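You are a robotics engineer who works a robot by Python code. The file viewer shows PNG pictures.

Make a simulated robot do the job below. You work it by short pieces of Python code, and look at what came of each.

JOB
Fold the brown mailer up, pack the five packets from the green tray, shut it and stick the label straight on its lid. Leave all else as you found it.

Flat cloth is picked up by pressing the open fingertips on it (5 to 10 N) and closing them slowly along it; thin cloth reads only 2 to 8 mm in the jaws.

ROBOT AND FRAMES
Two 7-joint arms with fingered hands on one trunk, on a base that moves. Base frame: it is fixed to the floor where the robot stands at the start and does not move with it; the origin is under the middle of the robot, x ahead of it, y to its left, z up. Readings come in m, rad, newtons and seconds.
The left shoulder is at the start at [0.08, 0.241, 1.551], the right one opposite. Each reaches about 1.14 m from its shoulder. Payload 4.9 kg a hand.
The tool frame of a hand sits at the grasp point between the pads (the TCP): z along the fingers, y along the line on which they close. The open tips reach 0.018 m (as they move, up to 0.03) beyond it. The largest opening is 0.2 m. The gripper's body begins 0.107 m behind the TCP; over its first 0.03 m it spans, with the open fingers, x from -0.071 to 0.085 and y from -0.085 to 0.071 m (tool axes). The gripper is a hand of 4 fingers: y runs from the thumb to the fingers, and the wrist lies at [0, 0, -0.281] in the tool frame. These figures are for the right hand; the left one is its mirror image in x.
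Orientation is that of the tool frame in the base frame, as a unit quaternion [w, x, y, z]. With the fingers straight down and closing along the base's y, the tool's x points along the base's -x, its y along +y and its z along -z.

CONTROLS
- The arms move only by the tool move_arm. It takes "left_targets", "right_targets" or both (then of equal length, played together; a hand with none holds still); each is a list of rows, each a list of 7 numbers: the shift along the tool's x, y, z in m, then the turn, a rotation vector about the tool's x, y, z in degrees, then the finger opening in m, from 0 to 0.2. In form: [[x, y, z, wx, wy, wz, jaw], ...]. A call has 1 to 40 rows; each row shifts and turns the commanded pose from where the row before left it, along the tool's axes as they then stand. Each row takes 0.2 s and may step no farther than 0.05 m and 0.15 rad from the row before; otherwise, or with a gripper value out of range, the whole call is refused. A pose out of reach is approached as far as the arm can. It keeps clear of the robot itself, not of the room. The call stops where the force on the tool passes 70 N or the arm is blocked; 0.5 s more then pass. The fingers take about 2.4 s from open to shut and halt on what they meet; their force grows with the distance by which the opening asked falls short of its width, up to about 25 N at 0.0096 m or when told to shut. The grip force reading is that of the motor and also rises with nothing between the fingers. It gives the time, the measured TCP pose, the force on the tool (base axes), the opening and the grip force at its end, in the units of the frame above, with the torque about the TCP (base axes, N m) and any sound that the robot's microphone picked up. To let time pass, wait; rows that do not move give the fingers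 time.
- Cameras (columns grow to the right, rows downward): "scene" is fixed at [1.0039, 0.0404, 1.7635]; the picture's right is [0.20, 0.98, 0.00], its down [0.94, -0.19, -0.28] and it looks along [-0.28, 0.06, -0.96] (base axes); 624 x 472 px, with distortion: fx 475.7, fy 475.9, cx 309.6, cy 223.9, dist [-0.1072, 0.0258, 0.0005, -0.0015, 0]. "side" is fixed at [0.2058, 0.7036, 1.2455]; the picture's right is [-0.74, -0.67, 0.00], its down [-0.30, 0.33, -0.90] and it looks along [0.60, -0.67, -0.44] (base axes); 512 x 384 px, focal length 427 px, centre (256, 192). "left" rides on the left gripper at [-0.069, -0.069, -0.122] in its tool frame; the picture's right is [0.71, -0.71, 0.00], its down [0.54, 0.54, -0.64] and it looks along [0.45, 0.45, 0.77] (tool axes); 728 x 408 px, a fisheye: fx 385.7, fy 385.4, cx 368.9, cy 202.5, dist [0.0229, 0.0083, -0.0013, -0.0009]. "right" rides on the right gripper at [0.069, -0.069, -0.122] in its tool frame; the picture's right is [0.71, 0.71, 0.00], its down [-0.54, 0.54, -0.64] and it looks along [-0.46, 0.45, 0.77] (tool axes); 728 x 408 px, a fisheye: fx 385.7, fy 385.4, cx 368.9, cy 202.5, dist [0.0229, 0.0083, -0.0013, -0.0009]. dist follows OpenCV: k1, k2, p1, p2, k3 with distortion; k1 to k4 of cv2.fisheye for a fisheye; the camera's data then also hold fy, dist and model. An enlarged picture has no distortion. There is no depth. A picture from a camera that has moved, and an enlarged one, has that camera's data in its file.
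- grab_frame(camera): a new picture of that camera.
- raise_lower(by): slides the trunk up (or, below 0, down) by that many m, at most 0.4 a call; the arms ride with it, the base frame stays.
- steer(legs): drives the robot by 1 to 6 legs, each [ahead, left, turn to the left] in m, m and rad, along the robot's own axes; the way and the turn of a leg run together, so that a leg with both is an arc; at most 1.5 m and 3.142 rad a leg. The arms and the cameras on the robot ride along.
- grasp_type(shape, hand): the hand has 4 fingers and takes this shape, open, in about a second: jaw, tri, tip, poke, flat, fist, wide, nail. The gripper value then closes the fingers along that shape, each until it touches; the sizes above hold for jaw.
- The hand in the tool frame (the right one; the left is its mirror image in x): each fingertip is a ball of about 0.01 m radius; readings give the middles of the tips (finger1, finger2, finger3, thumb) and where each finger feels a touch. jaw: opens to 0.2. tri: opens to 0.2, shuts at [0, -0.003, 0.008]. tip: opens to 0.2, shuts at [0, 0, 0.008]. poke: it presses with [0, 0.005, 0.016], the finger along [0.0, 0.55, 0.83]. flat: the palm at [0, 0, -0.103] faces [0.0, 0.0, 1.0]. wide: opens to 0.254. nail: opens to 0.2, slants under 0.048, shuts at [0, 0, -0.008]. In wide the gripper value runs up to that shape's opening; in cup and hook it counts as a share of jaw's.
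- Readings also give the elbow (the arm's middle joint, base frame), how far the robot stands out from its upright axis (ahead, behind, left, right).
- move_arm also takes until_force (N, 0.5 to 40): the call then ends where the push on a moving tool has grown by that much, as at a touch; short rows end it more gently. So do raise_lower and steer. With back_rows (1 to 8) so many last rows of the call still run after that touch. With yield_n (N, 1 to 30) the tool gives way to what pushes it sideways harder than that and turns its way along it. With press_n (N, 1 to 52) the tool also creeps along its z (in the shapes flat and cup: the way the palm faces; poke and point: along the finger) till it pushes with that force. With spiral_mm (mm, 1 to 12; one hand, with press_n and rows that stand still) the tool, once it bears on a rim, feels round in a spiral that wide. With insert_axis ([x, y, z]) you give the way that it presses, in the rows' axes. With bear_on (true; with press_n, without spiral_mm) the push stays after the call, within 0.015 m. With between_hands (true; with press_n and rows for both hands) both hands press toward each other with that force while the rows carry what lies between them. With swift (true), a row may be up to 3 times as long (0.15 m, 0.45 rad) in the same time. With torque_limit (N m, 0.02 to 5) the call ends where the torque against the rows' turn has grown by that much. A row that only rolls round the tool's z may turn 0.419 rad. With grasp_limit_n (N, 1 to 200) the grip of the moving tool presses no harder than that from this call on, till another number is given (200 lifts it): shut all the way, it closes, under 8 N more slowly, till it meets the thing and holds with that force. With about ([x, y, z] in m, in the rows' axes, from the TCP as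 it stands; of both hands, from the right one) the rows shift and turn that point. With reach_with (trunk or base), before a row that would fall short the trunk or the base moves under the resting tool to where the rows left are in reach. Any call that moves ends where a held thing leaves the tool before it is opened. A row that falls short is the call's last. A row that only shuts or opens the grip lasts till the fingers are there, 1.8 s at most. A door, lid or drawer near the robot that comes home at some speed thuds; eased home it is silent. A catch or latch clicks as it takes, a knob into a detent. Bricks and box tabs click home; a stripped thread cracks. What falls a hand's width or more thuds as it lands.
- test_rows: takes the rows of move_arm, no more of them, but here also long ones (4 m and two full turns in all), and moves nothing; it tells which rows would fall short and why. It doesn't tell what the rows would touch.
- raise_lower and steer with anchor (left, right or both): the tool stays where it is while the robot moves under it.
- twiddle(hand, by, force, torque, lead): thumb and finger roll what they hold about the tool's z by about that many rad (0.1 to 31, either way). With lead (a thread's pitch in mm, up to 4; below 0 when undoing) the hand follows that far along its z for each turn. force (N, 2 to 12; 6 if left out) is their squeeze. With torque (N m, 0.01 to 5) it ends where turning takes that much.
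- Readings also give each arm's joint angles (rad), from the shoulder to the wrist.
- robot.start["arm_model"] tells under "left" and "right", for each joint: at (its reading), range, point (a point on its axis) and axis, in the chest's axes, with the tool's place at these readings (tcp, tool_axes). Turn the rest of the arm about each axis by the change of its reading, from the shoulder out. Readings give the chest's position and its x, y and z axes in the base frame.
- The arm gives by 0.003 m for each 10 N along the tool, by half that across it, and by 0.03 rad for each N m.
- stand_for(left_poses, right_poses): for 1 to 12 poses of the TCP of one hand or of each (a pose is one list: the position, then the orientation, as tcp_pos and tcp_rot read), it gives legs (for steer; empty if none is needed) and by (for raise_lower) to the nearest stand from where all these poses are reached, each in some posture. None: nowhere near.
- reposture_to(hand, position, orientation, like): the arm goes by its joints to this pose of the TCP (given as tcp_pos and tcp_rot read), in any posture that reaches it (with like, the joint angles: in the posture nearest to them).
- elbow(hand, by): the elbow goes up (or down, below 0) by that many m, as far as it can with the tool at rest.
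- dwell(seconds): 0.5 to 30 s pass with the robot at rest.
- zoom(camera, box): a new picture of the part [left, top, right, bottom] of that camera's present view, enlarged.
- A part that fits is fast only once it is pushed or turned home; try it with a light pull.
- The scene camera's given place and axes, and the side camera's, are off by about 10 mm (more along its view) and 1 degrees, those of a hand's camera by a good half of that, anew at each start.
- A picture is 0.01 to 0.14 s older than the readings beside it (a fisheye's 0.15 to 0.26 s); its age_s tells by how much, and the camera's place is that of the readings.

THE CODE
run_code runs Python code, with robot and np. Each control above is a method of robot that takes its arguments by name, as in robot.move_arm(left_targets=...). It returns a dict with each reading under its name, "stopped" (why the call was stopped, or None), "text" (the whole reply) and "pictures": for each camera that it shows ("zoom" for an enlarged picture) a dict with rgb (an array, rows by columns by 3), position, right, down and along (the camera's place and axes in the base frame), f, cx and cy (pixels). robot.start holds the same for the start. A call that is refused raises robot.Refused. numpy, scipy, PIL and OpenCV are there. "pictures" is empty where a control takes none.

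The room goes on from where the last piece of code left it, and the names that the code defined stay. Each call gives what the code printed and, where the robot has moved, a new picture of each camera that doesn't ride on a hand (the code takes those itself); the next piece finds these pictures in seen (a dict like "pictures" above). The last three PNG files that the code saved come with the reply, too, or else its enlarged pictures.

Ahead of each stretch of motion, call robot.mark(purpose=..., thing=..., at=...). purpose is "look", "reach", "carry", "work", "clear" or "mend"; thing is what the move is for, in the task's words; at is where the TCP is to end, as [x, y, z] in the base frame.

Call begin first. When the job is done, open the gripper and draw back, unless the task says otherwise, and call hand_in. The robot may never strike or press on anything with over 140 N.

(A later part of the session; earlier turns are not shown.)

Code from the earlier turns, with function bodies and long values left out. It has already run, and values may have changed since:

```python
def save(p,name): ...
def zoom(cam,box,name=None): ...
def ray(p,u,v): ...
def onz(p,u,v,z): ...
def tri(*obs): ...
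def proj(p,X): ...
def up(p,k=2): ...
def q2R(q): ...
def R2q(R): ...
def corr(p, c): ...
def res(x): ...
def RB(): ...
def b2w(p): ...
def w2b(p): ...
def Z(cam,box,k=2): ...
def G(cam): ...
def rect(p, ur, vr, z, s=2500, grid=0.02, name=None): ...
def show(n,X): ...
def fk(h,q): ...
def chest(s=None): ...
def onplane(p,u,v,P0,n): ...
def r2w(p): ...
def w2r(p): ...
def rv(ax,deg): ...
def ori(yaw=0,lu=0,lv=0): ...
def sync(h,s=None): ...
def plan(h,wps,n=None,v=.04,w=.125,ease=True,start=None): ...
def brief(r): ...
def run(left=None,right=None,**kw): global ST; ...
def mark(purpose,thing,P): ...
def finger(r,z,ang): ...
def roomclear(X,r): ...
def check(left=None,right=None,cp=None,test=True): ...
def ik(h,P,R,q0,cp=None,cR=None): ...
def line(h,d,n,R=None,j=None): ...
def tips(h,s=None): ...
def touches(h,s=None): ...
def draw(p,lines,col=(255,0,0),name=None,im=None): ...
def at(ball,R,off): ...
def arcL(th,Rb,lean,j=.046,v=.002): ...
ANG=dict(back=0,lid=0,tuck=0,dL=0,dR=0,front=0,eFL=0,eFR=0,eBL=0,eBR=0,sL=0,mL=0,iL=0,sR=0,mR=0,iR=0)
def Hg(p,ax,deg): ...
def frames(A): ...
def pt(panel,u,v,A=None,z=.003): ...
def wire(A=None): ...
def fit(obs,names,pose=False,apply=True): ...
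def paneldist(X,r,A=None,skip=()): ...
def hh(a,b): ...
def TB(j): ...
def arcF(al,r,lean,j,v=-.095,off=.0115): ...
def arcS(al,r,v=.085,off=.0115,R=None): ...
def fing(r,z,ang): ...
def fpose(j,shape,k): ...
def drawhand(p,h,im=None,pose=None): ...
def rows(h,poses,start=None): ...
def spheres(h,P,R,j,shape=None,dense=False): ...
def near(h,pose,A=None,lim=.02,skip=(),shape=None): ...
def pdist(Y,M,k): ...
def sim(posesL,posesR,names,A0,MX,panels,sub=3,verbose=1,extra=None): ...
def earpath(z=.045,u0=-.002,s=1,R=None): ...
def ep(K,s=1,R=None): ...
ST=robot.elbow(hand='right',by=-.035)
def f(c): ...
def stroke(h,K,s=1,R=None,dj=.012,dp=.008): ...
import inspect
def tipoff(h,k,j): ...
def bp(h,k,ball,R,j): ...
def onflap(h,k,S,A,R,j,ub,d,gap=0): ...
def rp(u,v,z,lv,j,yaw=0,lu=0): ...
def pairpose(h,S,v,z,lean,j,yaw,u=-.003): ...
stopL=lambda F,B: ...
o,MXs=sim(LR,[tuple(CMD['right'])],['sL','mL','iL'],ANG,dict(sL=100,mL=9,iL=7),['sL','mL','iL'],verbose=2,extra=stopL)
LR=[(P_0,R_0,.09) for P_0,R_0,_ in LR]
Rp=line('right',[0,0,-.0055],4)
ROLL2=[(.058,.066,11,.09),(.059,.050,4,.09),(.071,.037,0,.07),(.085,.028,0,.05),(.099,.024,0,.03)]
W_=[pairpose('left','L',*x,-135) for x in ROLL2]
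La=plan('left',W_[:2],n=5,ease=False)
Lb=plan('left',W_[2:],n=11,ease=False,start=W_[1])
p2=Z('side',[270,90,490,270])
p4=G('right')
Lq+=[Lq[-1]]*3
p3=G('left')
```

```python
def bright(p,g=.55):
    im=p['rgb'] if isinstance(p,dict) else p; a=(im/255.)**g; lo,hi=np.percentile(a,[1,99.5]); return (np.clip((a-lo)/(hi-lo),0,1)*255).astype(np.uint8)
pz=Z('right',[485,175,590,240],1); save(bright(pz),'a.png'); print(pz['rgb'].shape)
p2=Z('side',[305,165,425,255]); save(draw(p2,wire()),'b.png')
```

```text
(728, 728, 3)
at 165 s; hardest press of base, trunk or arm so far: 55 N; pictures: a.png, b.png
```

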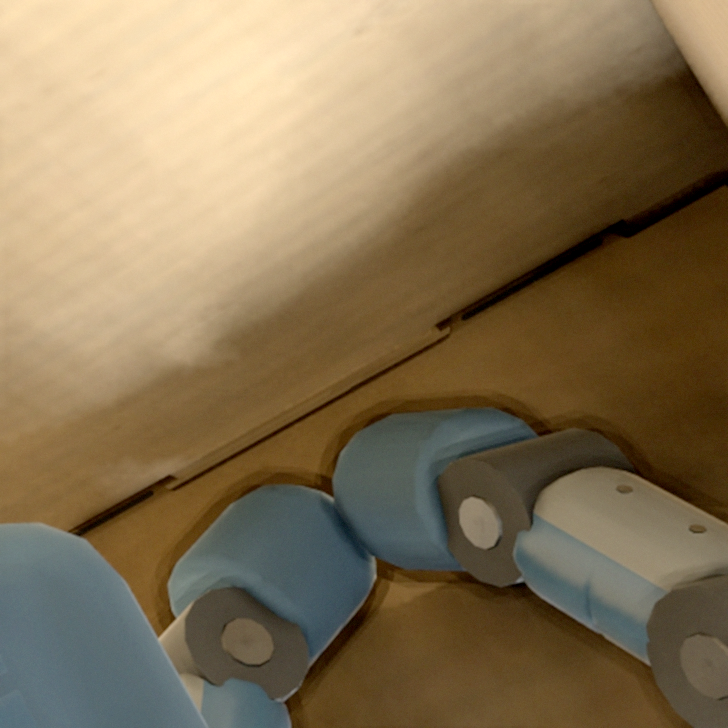

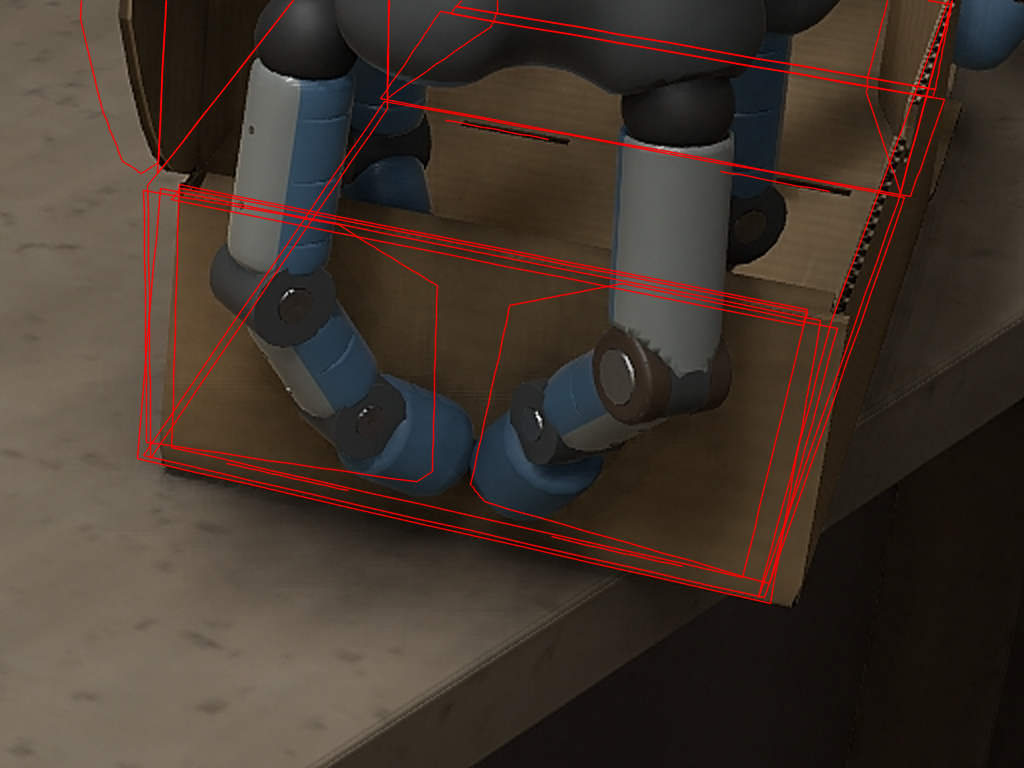

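```python
mark('work','tabs of the left inner wall',b2w([-.004,.117,.023]))
Lq=line('left',[.001,0,-.003],2); Lq+=[Lq[-1]]*3
run(Lq,None,press_n=15)
print(tips('left'))
pz=Z('right',[485,175,590,240],1); save(bright(pz),'a.png')
p2=Z('side',[305,165,425,255]); save(draw(p2,wire()),'b.png')
```

```text
t 165.7 stopped None
left box [-0.0011  0.1173  0.0284] err [0. 0. 0.] 0.0deg F [-1.2  5.6 14.6] w 0.0399 gf 24.4 elbow(room) [-0.42  0.35  0.44]
right box [-0.0002 -0.1529  0.0525] err [0.0005 0.0013 0.001 ] 0.2deg F [ 0.6 -0.3  4. ] w 0.1339 gf 0.3 elbow(room) [-0.33 -0.09  0.45]
  > left_mean force: [-3.08, 5.04, 15.6]
  > left_touch: [[-0.0088, -0.0011, 0.0005], [0.0004, 0.0074, 0.0018], [0.0094, -0.0001, 0.0018], [-0.0048, -0.0133, 0.0009]]
  > right_mean force: [0.76, -0.61, 4.4]
  > right_touch: [[0.0699, 0.0021, 0.0088], -, [-0.0689, 0.002, 0.0089], [0.002, -0.0821, 0.0178]]
  > left joints allow a turn about the tool's z of: [3.84, -2.793]
  > hardest press of base, trunk or arm so far: 55 N
  > stops so far: 1
[[-0.0091  0.1058  0.0282]
 [ 0.0064  0.1064  0.0294]
 [ 0.0053  0.1297  0.0291]
 [-0.0127  0.1294  0.0271]]
at 166 s; hardest press of base, trunk or arm so far: 55 N; pictures: scene, side, a.png, b.png
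```

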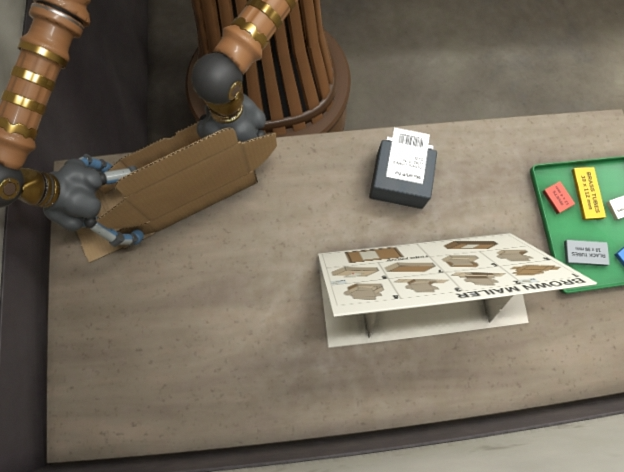

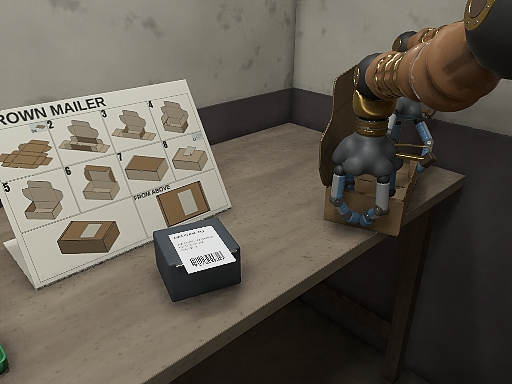

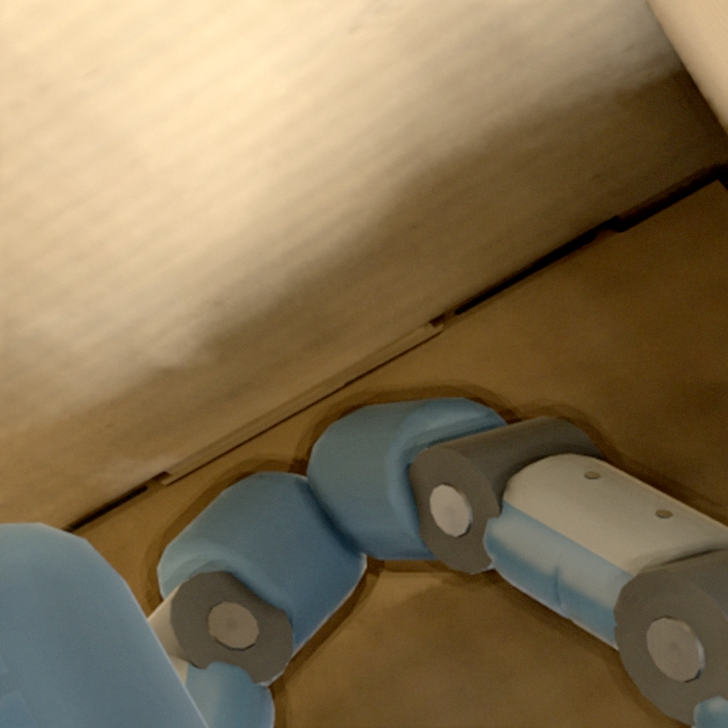

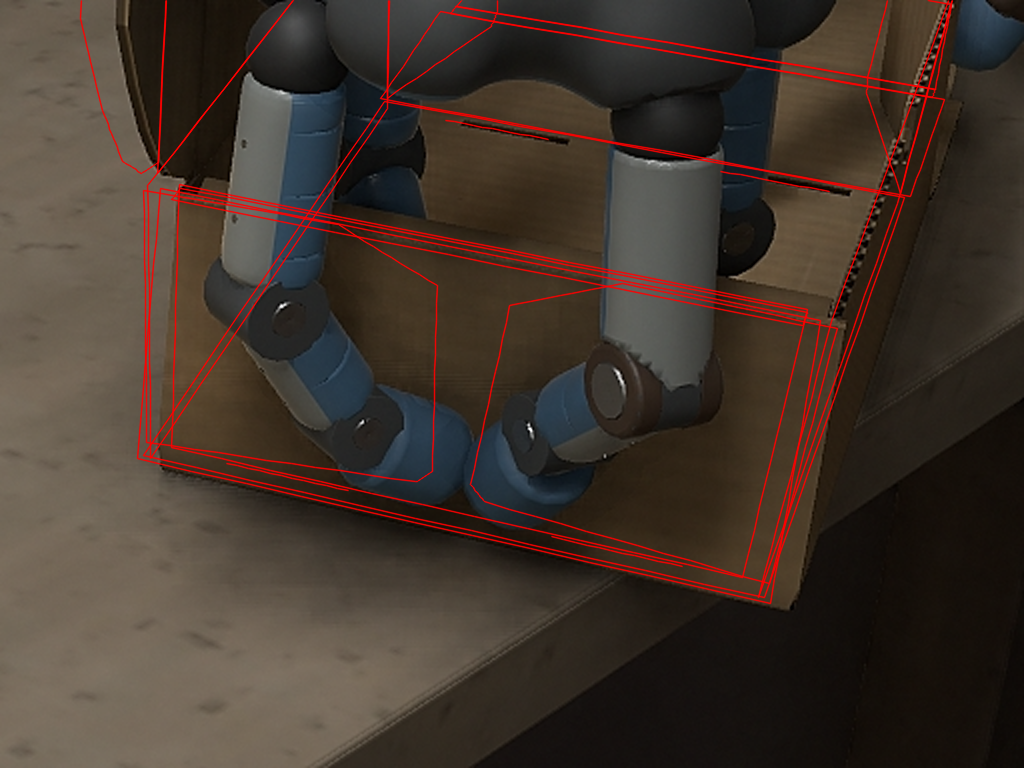

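```python
Lq=line('left',[.0005,.0015,-.004],3); Lq+=[Lq[-1]]*4
run(Lq,None,press_n=32)
print(tips('left'))
pz=Z('right',[485,175,590,240],1); save(bright(pz),'a.png')
p2=Z('side',[305,165,425,255]); save(draw(p2,wire()),'b.png')
```

```text
t 167.3 stopped None
left box [-0.0007  0.1171  0.0227] err [0. 0. 0.] 0.0deg F [-4.3  8.5 29.5] w 0.0407 gf 25.2 elbow(room) [-0.42  0.35  0.44]
right box [-0.0012 -0.1536  0.0523] err [-0.0003  0.0003  0.0008] 0.3deg F [ 1.  -0.2  4.1] w 0.1343 gf 0.1 elbow(room) [-0.33 -0.09  0.45]
  > left_mean force: [-5.51, 5.64, 30.15]
  > left_touch: [[-0.0077, 0.0017, 0.0014], -, [0.0055, -0.0026, 0.0017], [-0.0024, -0.012, 0.0007]]
  > right_mean force: [1.43, -0.72, 3.86]
  > right_touch: [[0.0698, 0.0019, 0.0106], -, [-0.069, 0.002, 0.0088], [0.002, -0.0818, 0.0184]]
  > left joints allow a turn about the tool's z of: [3.84, -2.793]
  > hardest press of base, trunk or arm so far: 55 N
  > stops so far: 1
[[-0.0085  0.1062  0.0223]
 [ 0.0053  0.1072  0.0238]
 [ 0.0028  0.1313  0.0249]
 [-0.0129  0.1295  0.0221]]
at 167 s; hardest press of base, trunk or arm so far: 55 N; pictures: scene, side, a.png, b.png
```

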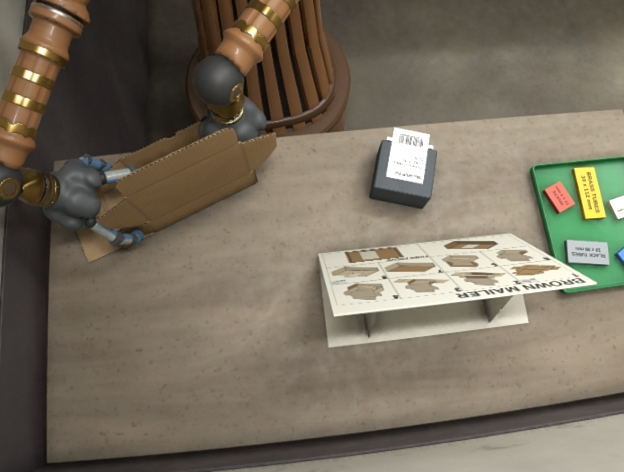

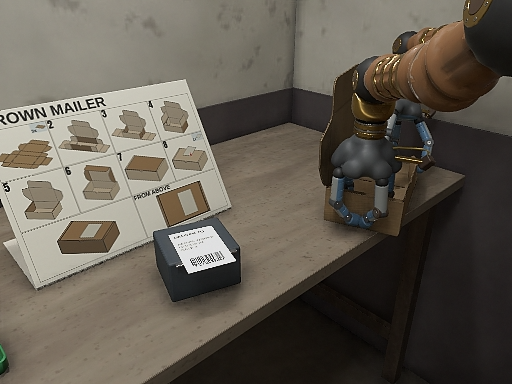

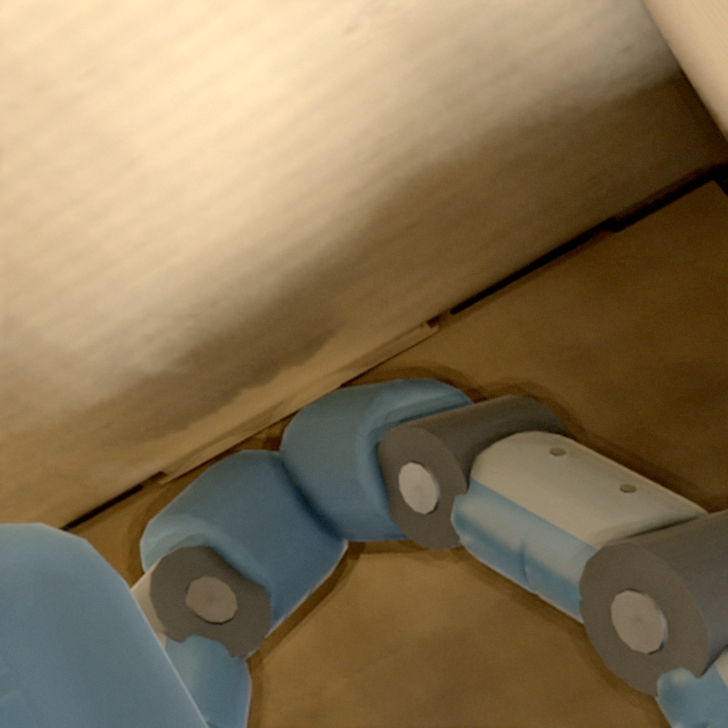

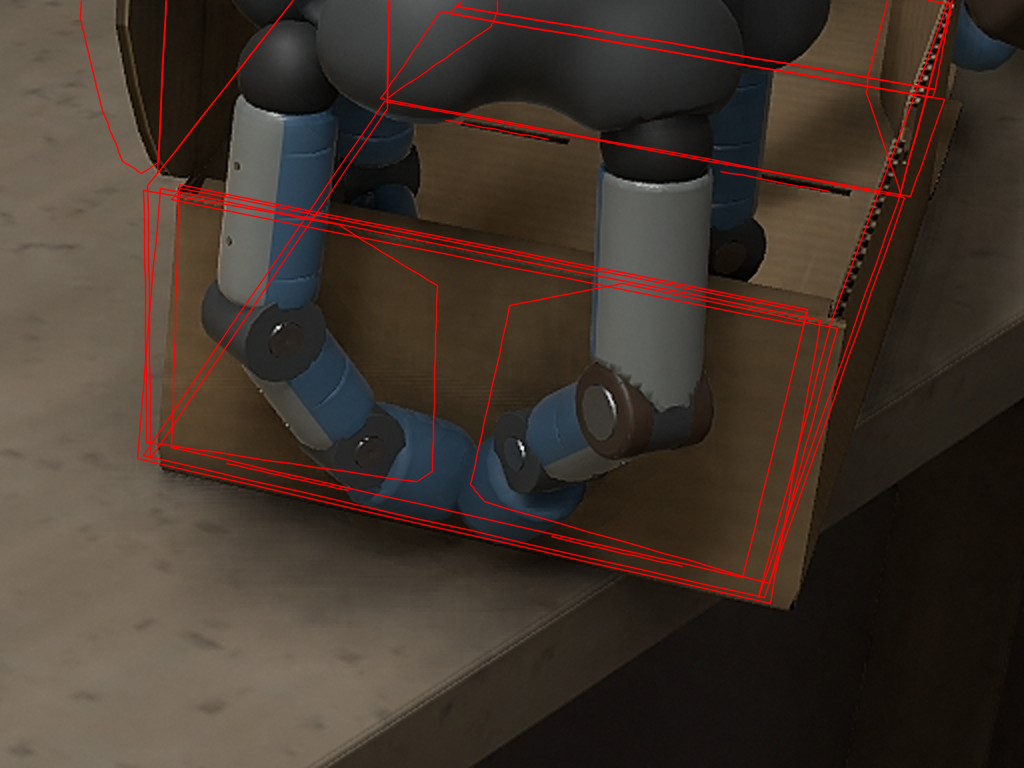

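```python
pz=Z('right',[535,180,595,225],2); save(bright(pz,.45),'a.png')
p2=Z('side',[375,175,425,245]); save(bright(p2,.6),'b.png')
p3=Z('left',[300,0,420,110],1); save(bright(p3,.6),'c.png')
```

```text
at 167 s; hardest press of base, trunk or arm so far: 55 N; pictures: a.png, b.png, c.png
```

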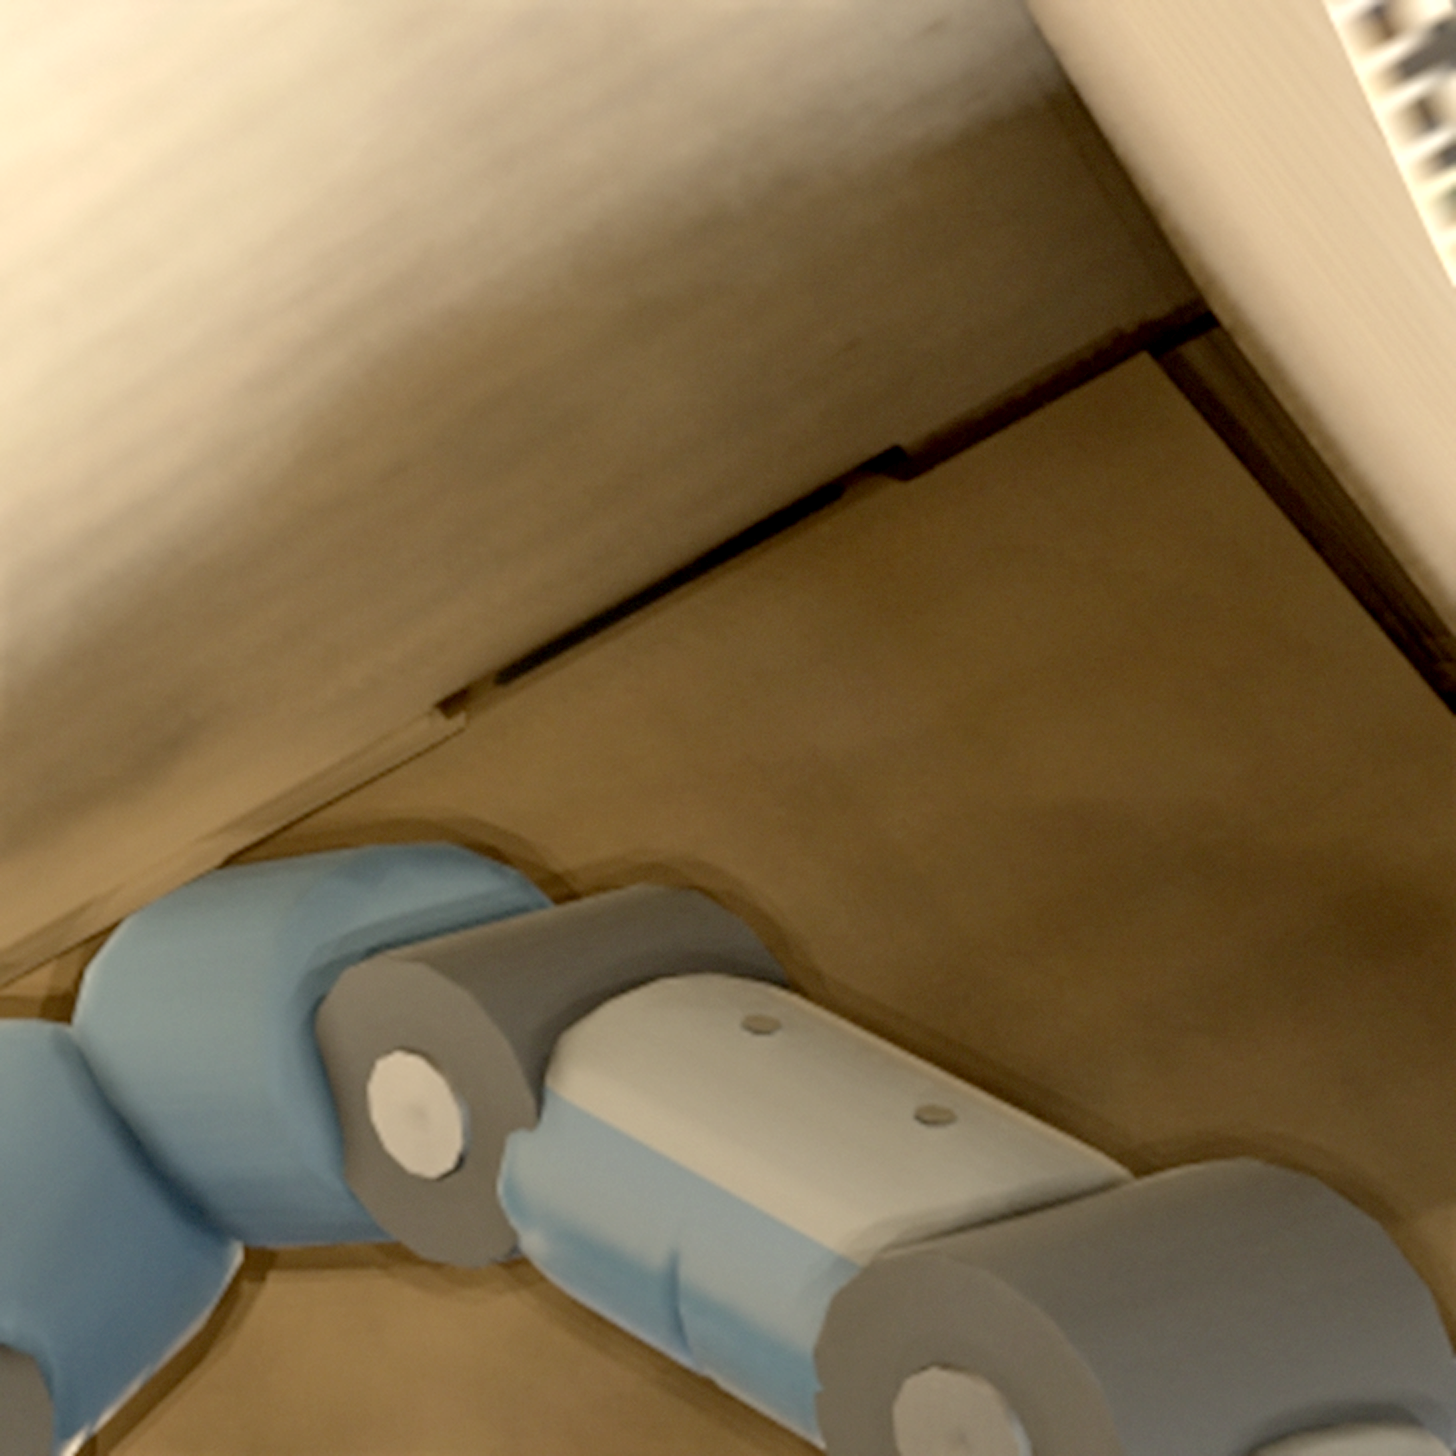

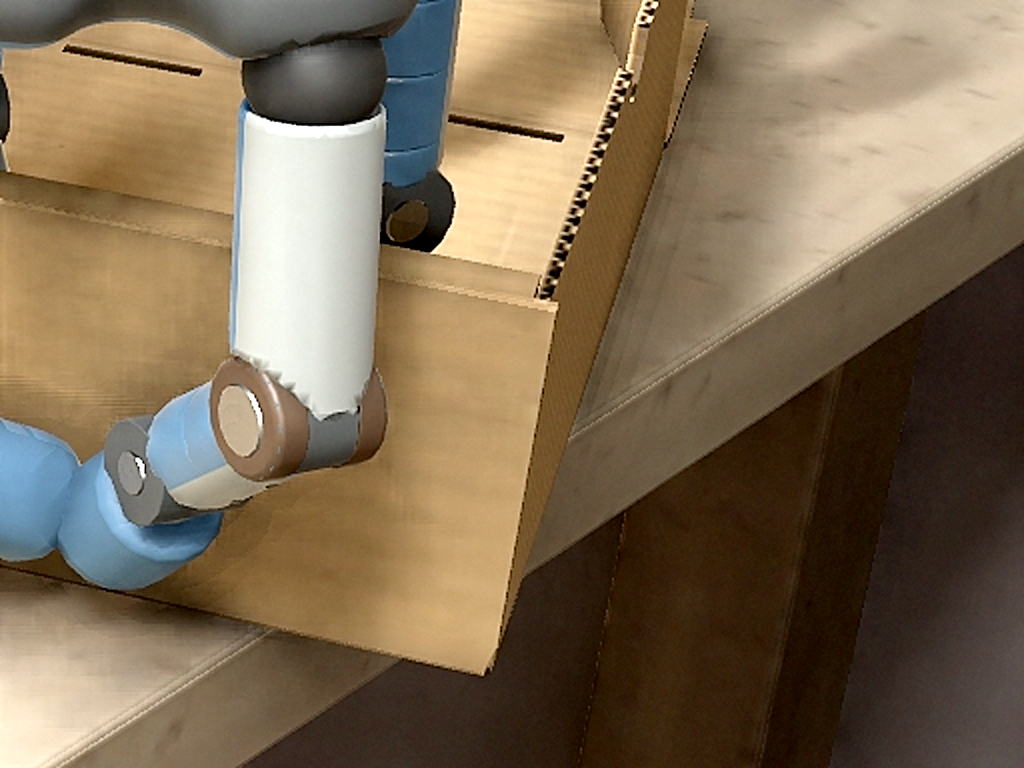

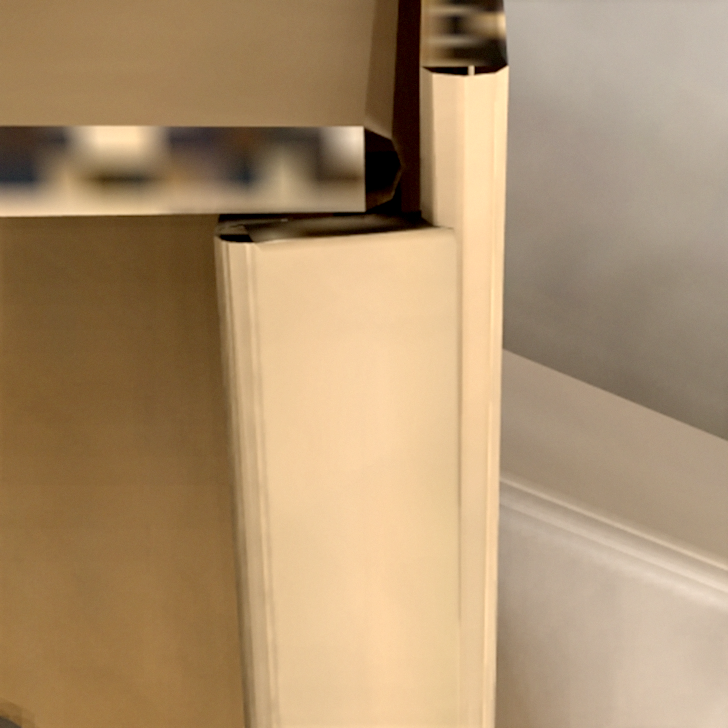

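```python
print(list(ST.keys())); print(ST['text'])
pr=up(G('right'),2)
# slot near-edge ends (left front slot) and wall lower edge, in the 6x picture
for nm,px in dict(slotA=(437,708),slotB=(900,445),wallA=(467,732),wallB=(905,482),corner=(1148,353)).items():
    o_,d_=pz['position'],ray(pz,*px) if 'u' in inspect.signature(ray).parameters or len(inspect.signature(ray).parameters)==3 else ray(pz,px)
    print(nm,d_)
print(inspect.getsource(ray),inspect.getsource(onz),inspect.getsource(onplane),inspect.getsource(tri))
```

```text
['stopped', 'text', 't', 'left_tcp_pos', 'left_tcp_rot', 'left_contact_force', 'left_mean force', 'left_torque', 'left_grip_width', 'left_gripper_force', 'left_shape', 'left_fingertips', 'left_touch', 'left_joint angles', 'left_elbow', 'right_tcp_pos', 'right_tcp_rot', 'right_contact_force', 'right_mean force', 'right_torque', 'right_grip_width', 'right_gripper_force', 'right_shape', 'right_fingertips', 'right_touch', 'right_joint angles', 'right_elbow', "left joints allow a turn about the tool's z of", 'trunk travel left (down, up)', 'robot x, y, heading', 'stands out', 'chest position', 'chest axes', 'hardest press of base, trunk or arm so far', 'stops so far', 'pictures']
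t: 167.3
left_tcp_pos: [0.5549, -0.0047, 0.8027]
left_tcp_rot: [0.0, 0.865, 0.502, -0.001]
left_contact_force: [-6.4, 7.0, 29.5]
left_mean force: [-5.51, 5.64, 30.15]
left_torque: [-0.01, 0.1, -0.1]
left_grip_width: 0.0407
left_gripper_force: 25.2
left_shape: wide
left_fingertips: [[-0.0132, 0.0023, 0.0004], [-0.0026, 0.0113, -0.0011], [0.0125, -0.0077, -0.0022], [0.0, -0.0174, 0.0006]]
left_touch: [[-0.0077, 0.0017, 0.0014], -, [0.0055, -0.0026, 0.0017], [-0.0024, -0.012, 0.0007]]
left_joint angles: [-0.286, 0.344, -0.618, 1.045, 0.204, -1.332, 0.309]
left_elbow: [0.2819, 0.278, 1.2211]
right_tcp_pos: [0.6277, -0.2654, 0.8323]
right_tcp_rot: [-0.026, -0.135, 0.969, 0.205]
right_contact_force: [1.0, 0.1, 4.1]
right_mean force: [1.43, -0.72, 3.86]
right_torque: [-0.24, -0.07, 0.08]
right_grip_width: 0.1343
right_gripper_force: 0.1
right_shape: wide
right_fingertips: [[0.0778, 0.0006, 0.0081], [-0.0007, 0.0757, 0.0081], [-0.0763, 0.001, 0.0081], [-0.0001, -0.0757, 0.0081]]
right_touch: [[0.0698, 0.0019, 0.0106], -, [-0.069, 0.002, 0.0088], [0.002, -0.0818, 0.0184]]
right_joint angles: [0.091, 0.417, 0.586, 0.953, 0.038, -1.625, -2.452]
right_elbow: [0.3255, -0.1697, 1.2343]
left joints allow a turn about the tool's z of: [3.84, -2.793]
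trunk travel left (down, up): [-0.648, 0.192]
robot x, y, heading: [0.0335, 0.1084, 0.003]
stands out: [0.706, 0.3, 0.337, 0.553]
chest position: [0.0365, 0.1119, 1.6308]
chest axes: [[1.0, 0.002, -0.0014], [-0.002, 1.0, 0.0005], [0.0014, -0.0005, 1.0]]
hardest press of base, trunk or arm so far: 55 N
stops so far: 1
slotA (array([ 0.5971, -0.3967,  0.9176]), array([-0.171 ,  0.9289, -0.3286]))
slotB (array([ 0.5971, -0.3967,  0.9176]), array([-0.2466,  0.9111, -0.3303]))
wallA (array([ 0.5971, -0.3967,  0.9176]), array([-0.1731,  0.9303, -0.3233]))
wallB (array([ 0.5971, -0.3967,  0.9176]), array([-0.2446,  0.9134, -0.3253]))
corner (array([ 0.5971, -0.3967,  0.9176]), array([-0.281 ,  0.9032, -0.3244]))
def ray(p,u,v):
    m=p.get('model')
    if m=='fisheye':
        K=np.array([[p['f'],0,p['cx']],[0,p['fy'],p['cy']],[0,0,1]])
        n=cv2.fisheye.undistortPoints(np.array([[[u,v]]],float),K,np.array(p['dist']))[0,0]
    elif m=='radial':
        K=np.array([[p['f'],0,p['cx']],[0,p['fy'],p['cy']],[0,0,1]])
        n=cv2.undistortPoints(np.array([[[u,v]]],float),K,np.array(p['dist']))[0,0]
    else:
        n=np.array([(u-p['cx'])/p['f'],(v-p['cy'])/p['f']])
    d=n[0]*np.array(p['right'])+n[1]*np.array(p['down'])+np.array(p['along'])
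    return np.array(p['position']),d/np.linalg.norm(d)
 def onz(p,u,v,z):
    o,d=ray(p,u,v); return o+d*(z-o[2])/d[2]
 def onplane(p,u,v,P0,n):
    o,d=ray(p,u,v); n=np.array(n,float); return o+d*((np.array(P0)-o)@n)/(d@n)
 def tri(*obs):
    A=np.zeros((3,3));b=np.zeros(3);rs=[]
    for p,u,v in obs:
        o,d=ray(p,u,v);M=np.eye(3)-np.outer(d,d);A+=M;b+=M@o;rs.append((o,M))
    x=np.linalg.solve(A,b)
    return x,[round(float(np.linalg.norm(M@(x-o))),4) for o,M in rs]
at 167 s; hardest press of base, trunk or arm so far: 55 N; pictures: none, as the robot has not moved
```

```python
Lq=line('left',[-.003,0,.008],4,j=.05); Lq=[(a,b,.05) for a,b,_ in Lq]
mark('work','top of the left inner wall',Lq[-1][0])
run(Lq)
print(tips('left'))
pz=Z('right',[505,170,605,240],2); save(bright(pz,.45),'a.png'); save(up(G('left')),'b.png')
```

```text
t 169.1 stopped None
left box [-0.0044  0.1197  0.0185] err [-0.0013  0.0024 -0.0122] 0.3deg F [ 0.4 -0.7  0.3] w 0.0472 gf 0.1 elbow(room) [-0.43  0.36  0.44]
right box [-0.001  -0.1541  0.0522] err [ 0.0001 -0.0001  0.0007] 0.3deg F [-0.6 -0.2  2.7] w 0.1338 gf 0.7 elbow(room) [-0.33 -0.09  0.45]
  > left_touch: [[-0.0117, -0.0045, 0.0], [0.0023, 0.0106, -0.0007], -, -]
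  > right_touch: [[0.0692, 0.0019, 0.01], -, [-0.0696, 0.0025, 0.0094], [0.0023, -0.0819, 0.0179]]
  > left joints allow a turn about the tool's z of: [3.84, -2.793]
  > hardest press of base, trunk or arm so far: 55 N
  > stops so far: 1
[[-0.0151  0.1057  0.0187]
 [ 0.0055  0.1056  0.0199]
 [ 0.0026  0.136   0.0194]
 [-0.0187  0.1335  0.0175]]
at 169 s; hardest press of base, trunk or arm so far: 55 N; pictures: scene, side, a.png, b.png
```

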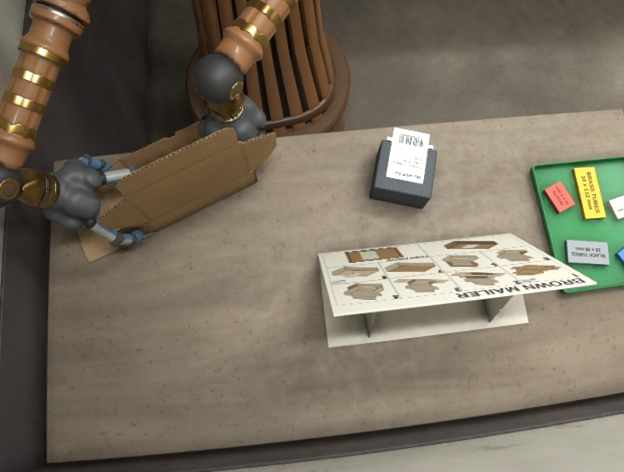

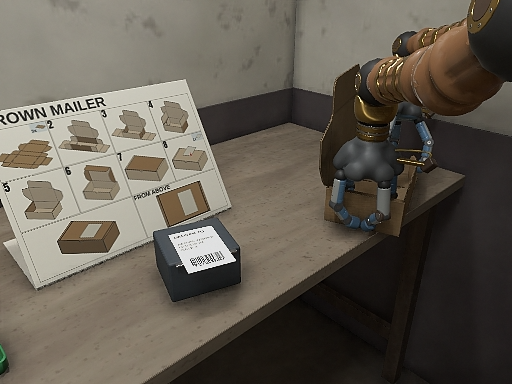

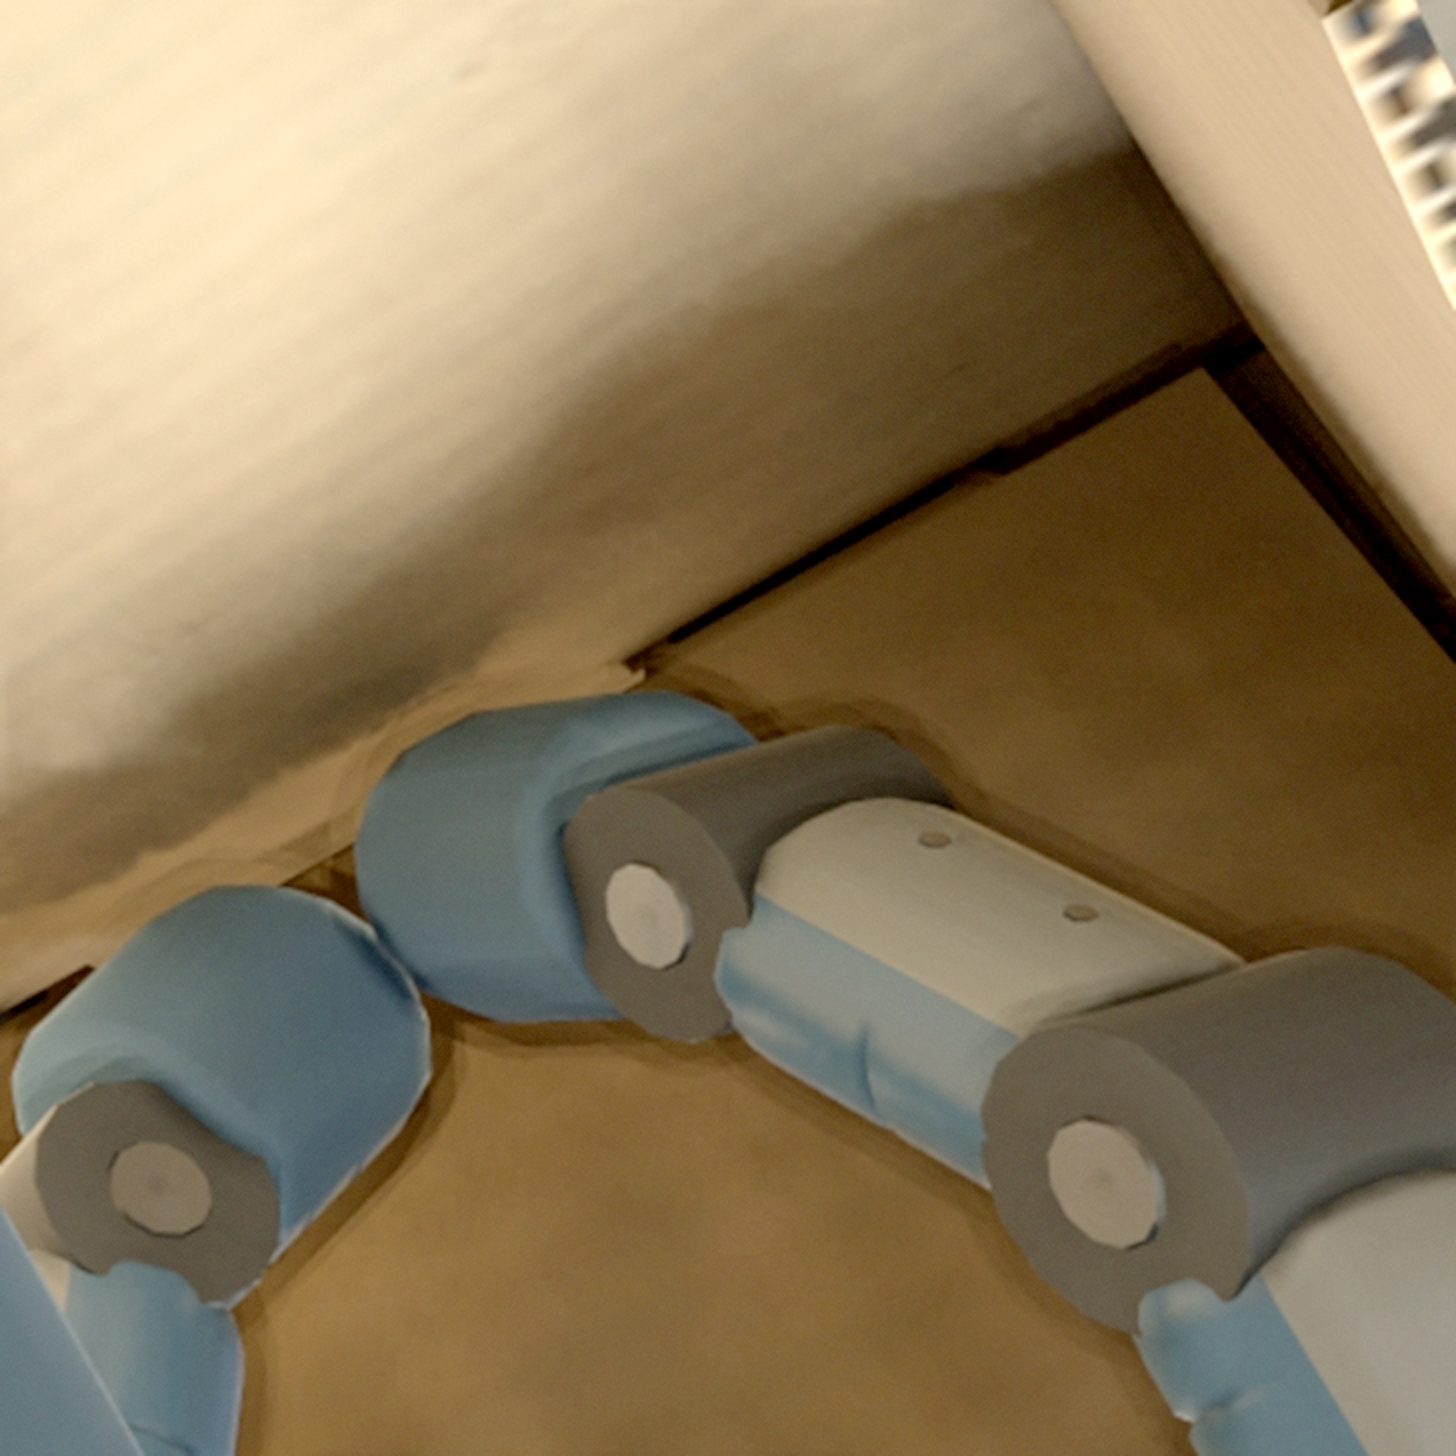

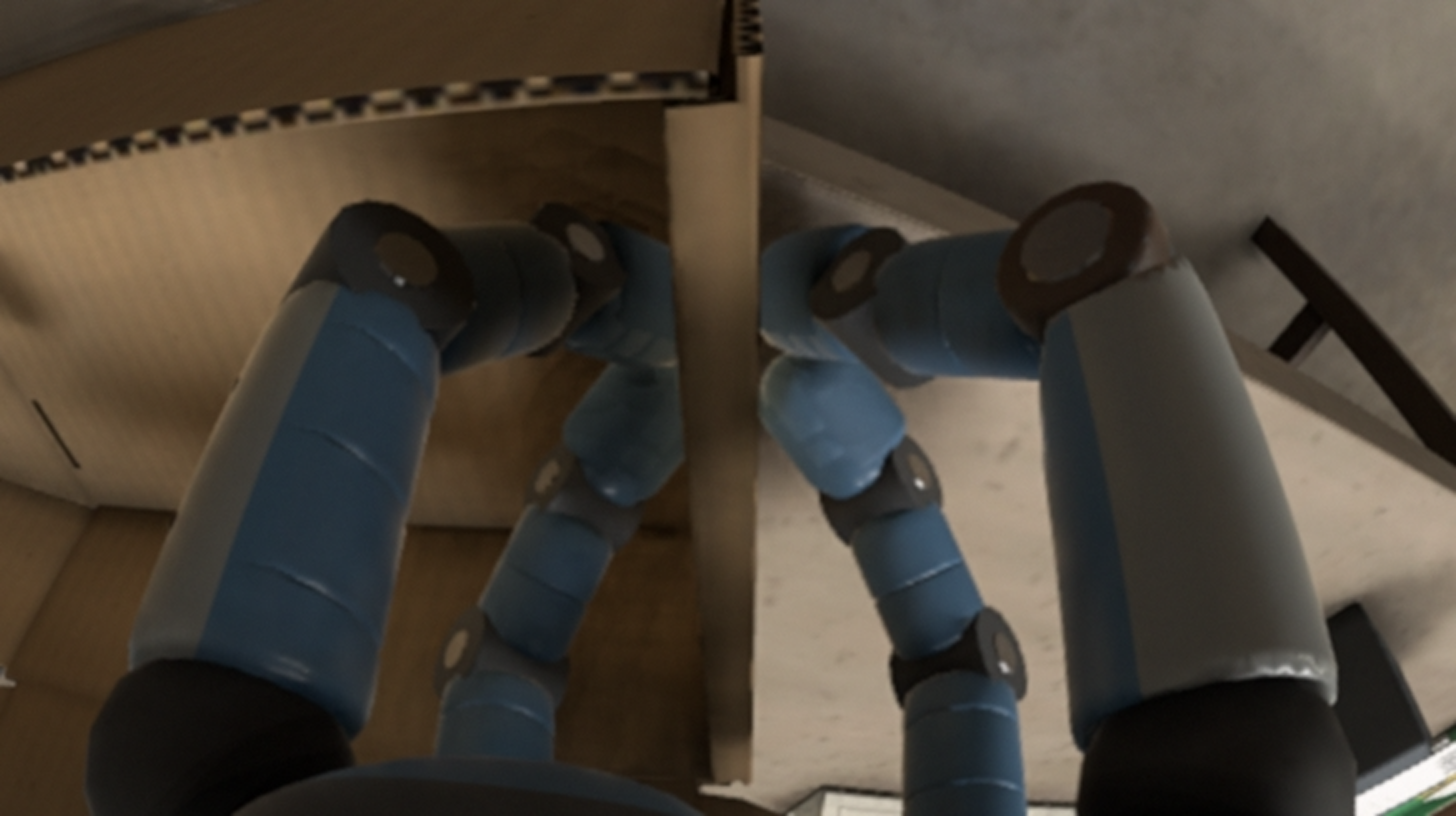

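```python
sync('left')
Lq=plan('left',[(b2w([-.004,.118,.026]),ori(-135,0,0),.07),(b2w([-.004,.117,.05]),ori(-135,0,0),.07)],n=6,ease=False); Lq=[(a,b,.07) for a,b,_ in Lq]
run(Lq)
print(tips('left'))
pz=Z('right',[480,170,605,260],2); save(bright(pz,.45),'a.png'); save(up(G('left')),'b.png')
```

```text
t 170.7 stopped None
left box [-0.0039  0.1159  0.0506] err [ 0.0004 -0.0011  0.0006] 0.3deg F [0.  0.1 0. ] w 0.0698 gf 0.1 elbow(room) [-0.43  0.36  0.44]
right box [-0.0009 -0.154   0.0521] err [0.0001 0.     0.0006] 0.3deg F [-0.2 -0.4  3.7] w 0.1337 gf 0.8 elbow(room) [-0.33 -0.09  0.45]
  > right_touch: [[0.0706, 0.0018, 0.0105], -, [-0.0685, 0.0016, 0.0086], [0.001, -0.0819, 0.0176]]
  > left joints allow a turn about the tool's z of: [4.014, -2.793]
  > hardest press of base, trunk or arm so far: 55 N
  > stops so far: 1
[[-0.0361  0.0842  0.0427]
 [ 0.0274  0.0831  0.0426]
 [ 0.0283  0.1468  0.0424]
 [-0.0362  0.1474  0.0425]]
at 171 s; hardest press of base, trunk or arm so far: 55 N; pictures: scene, side, a.png, b.png
```

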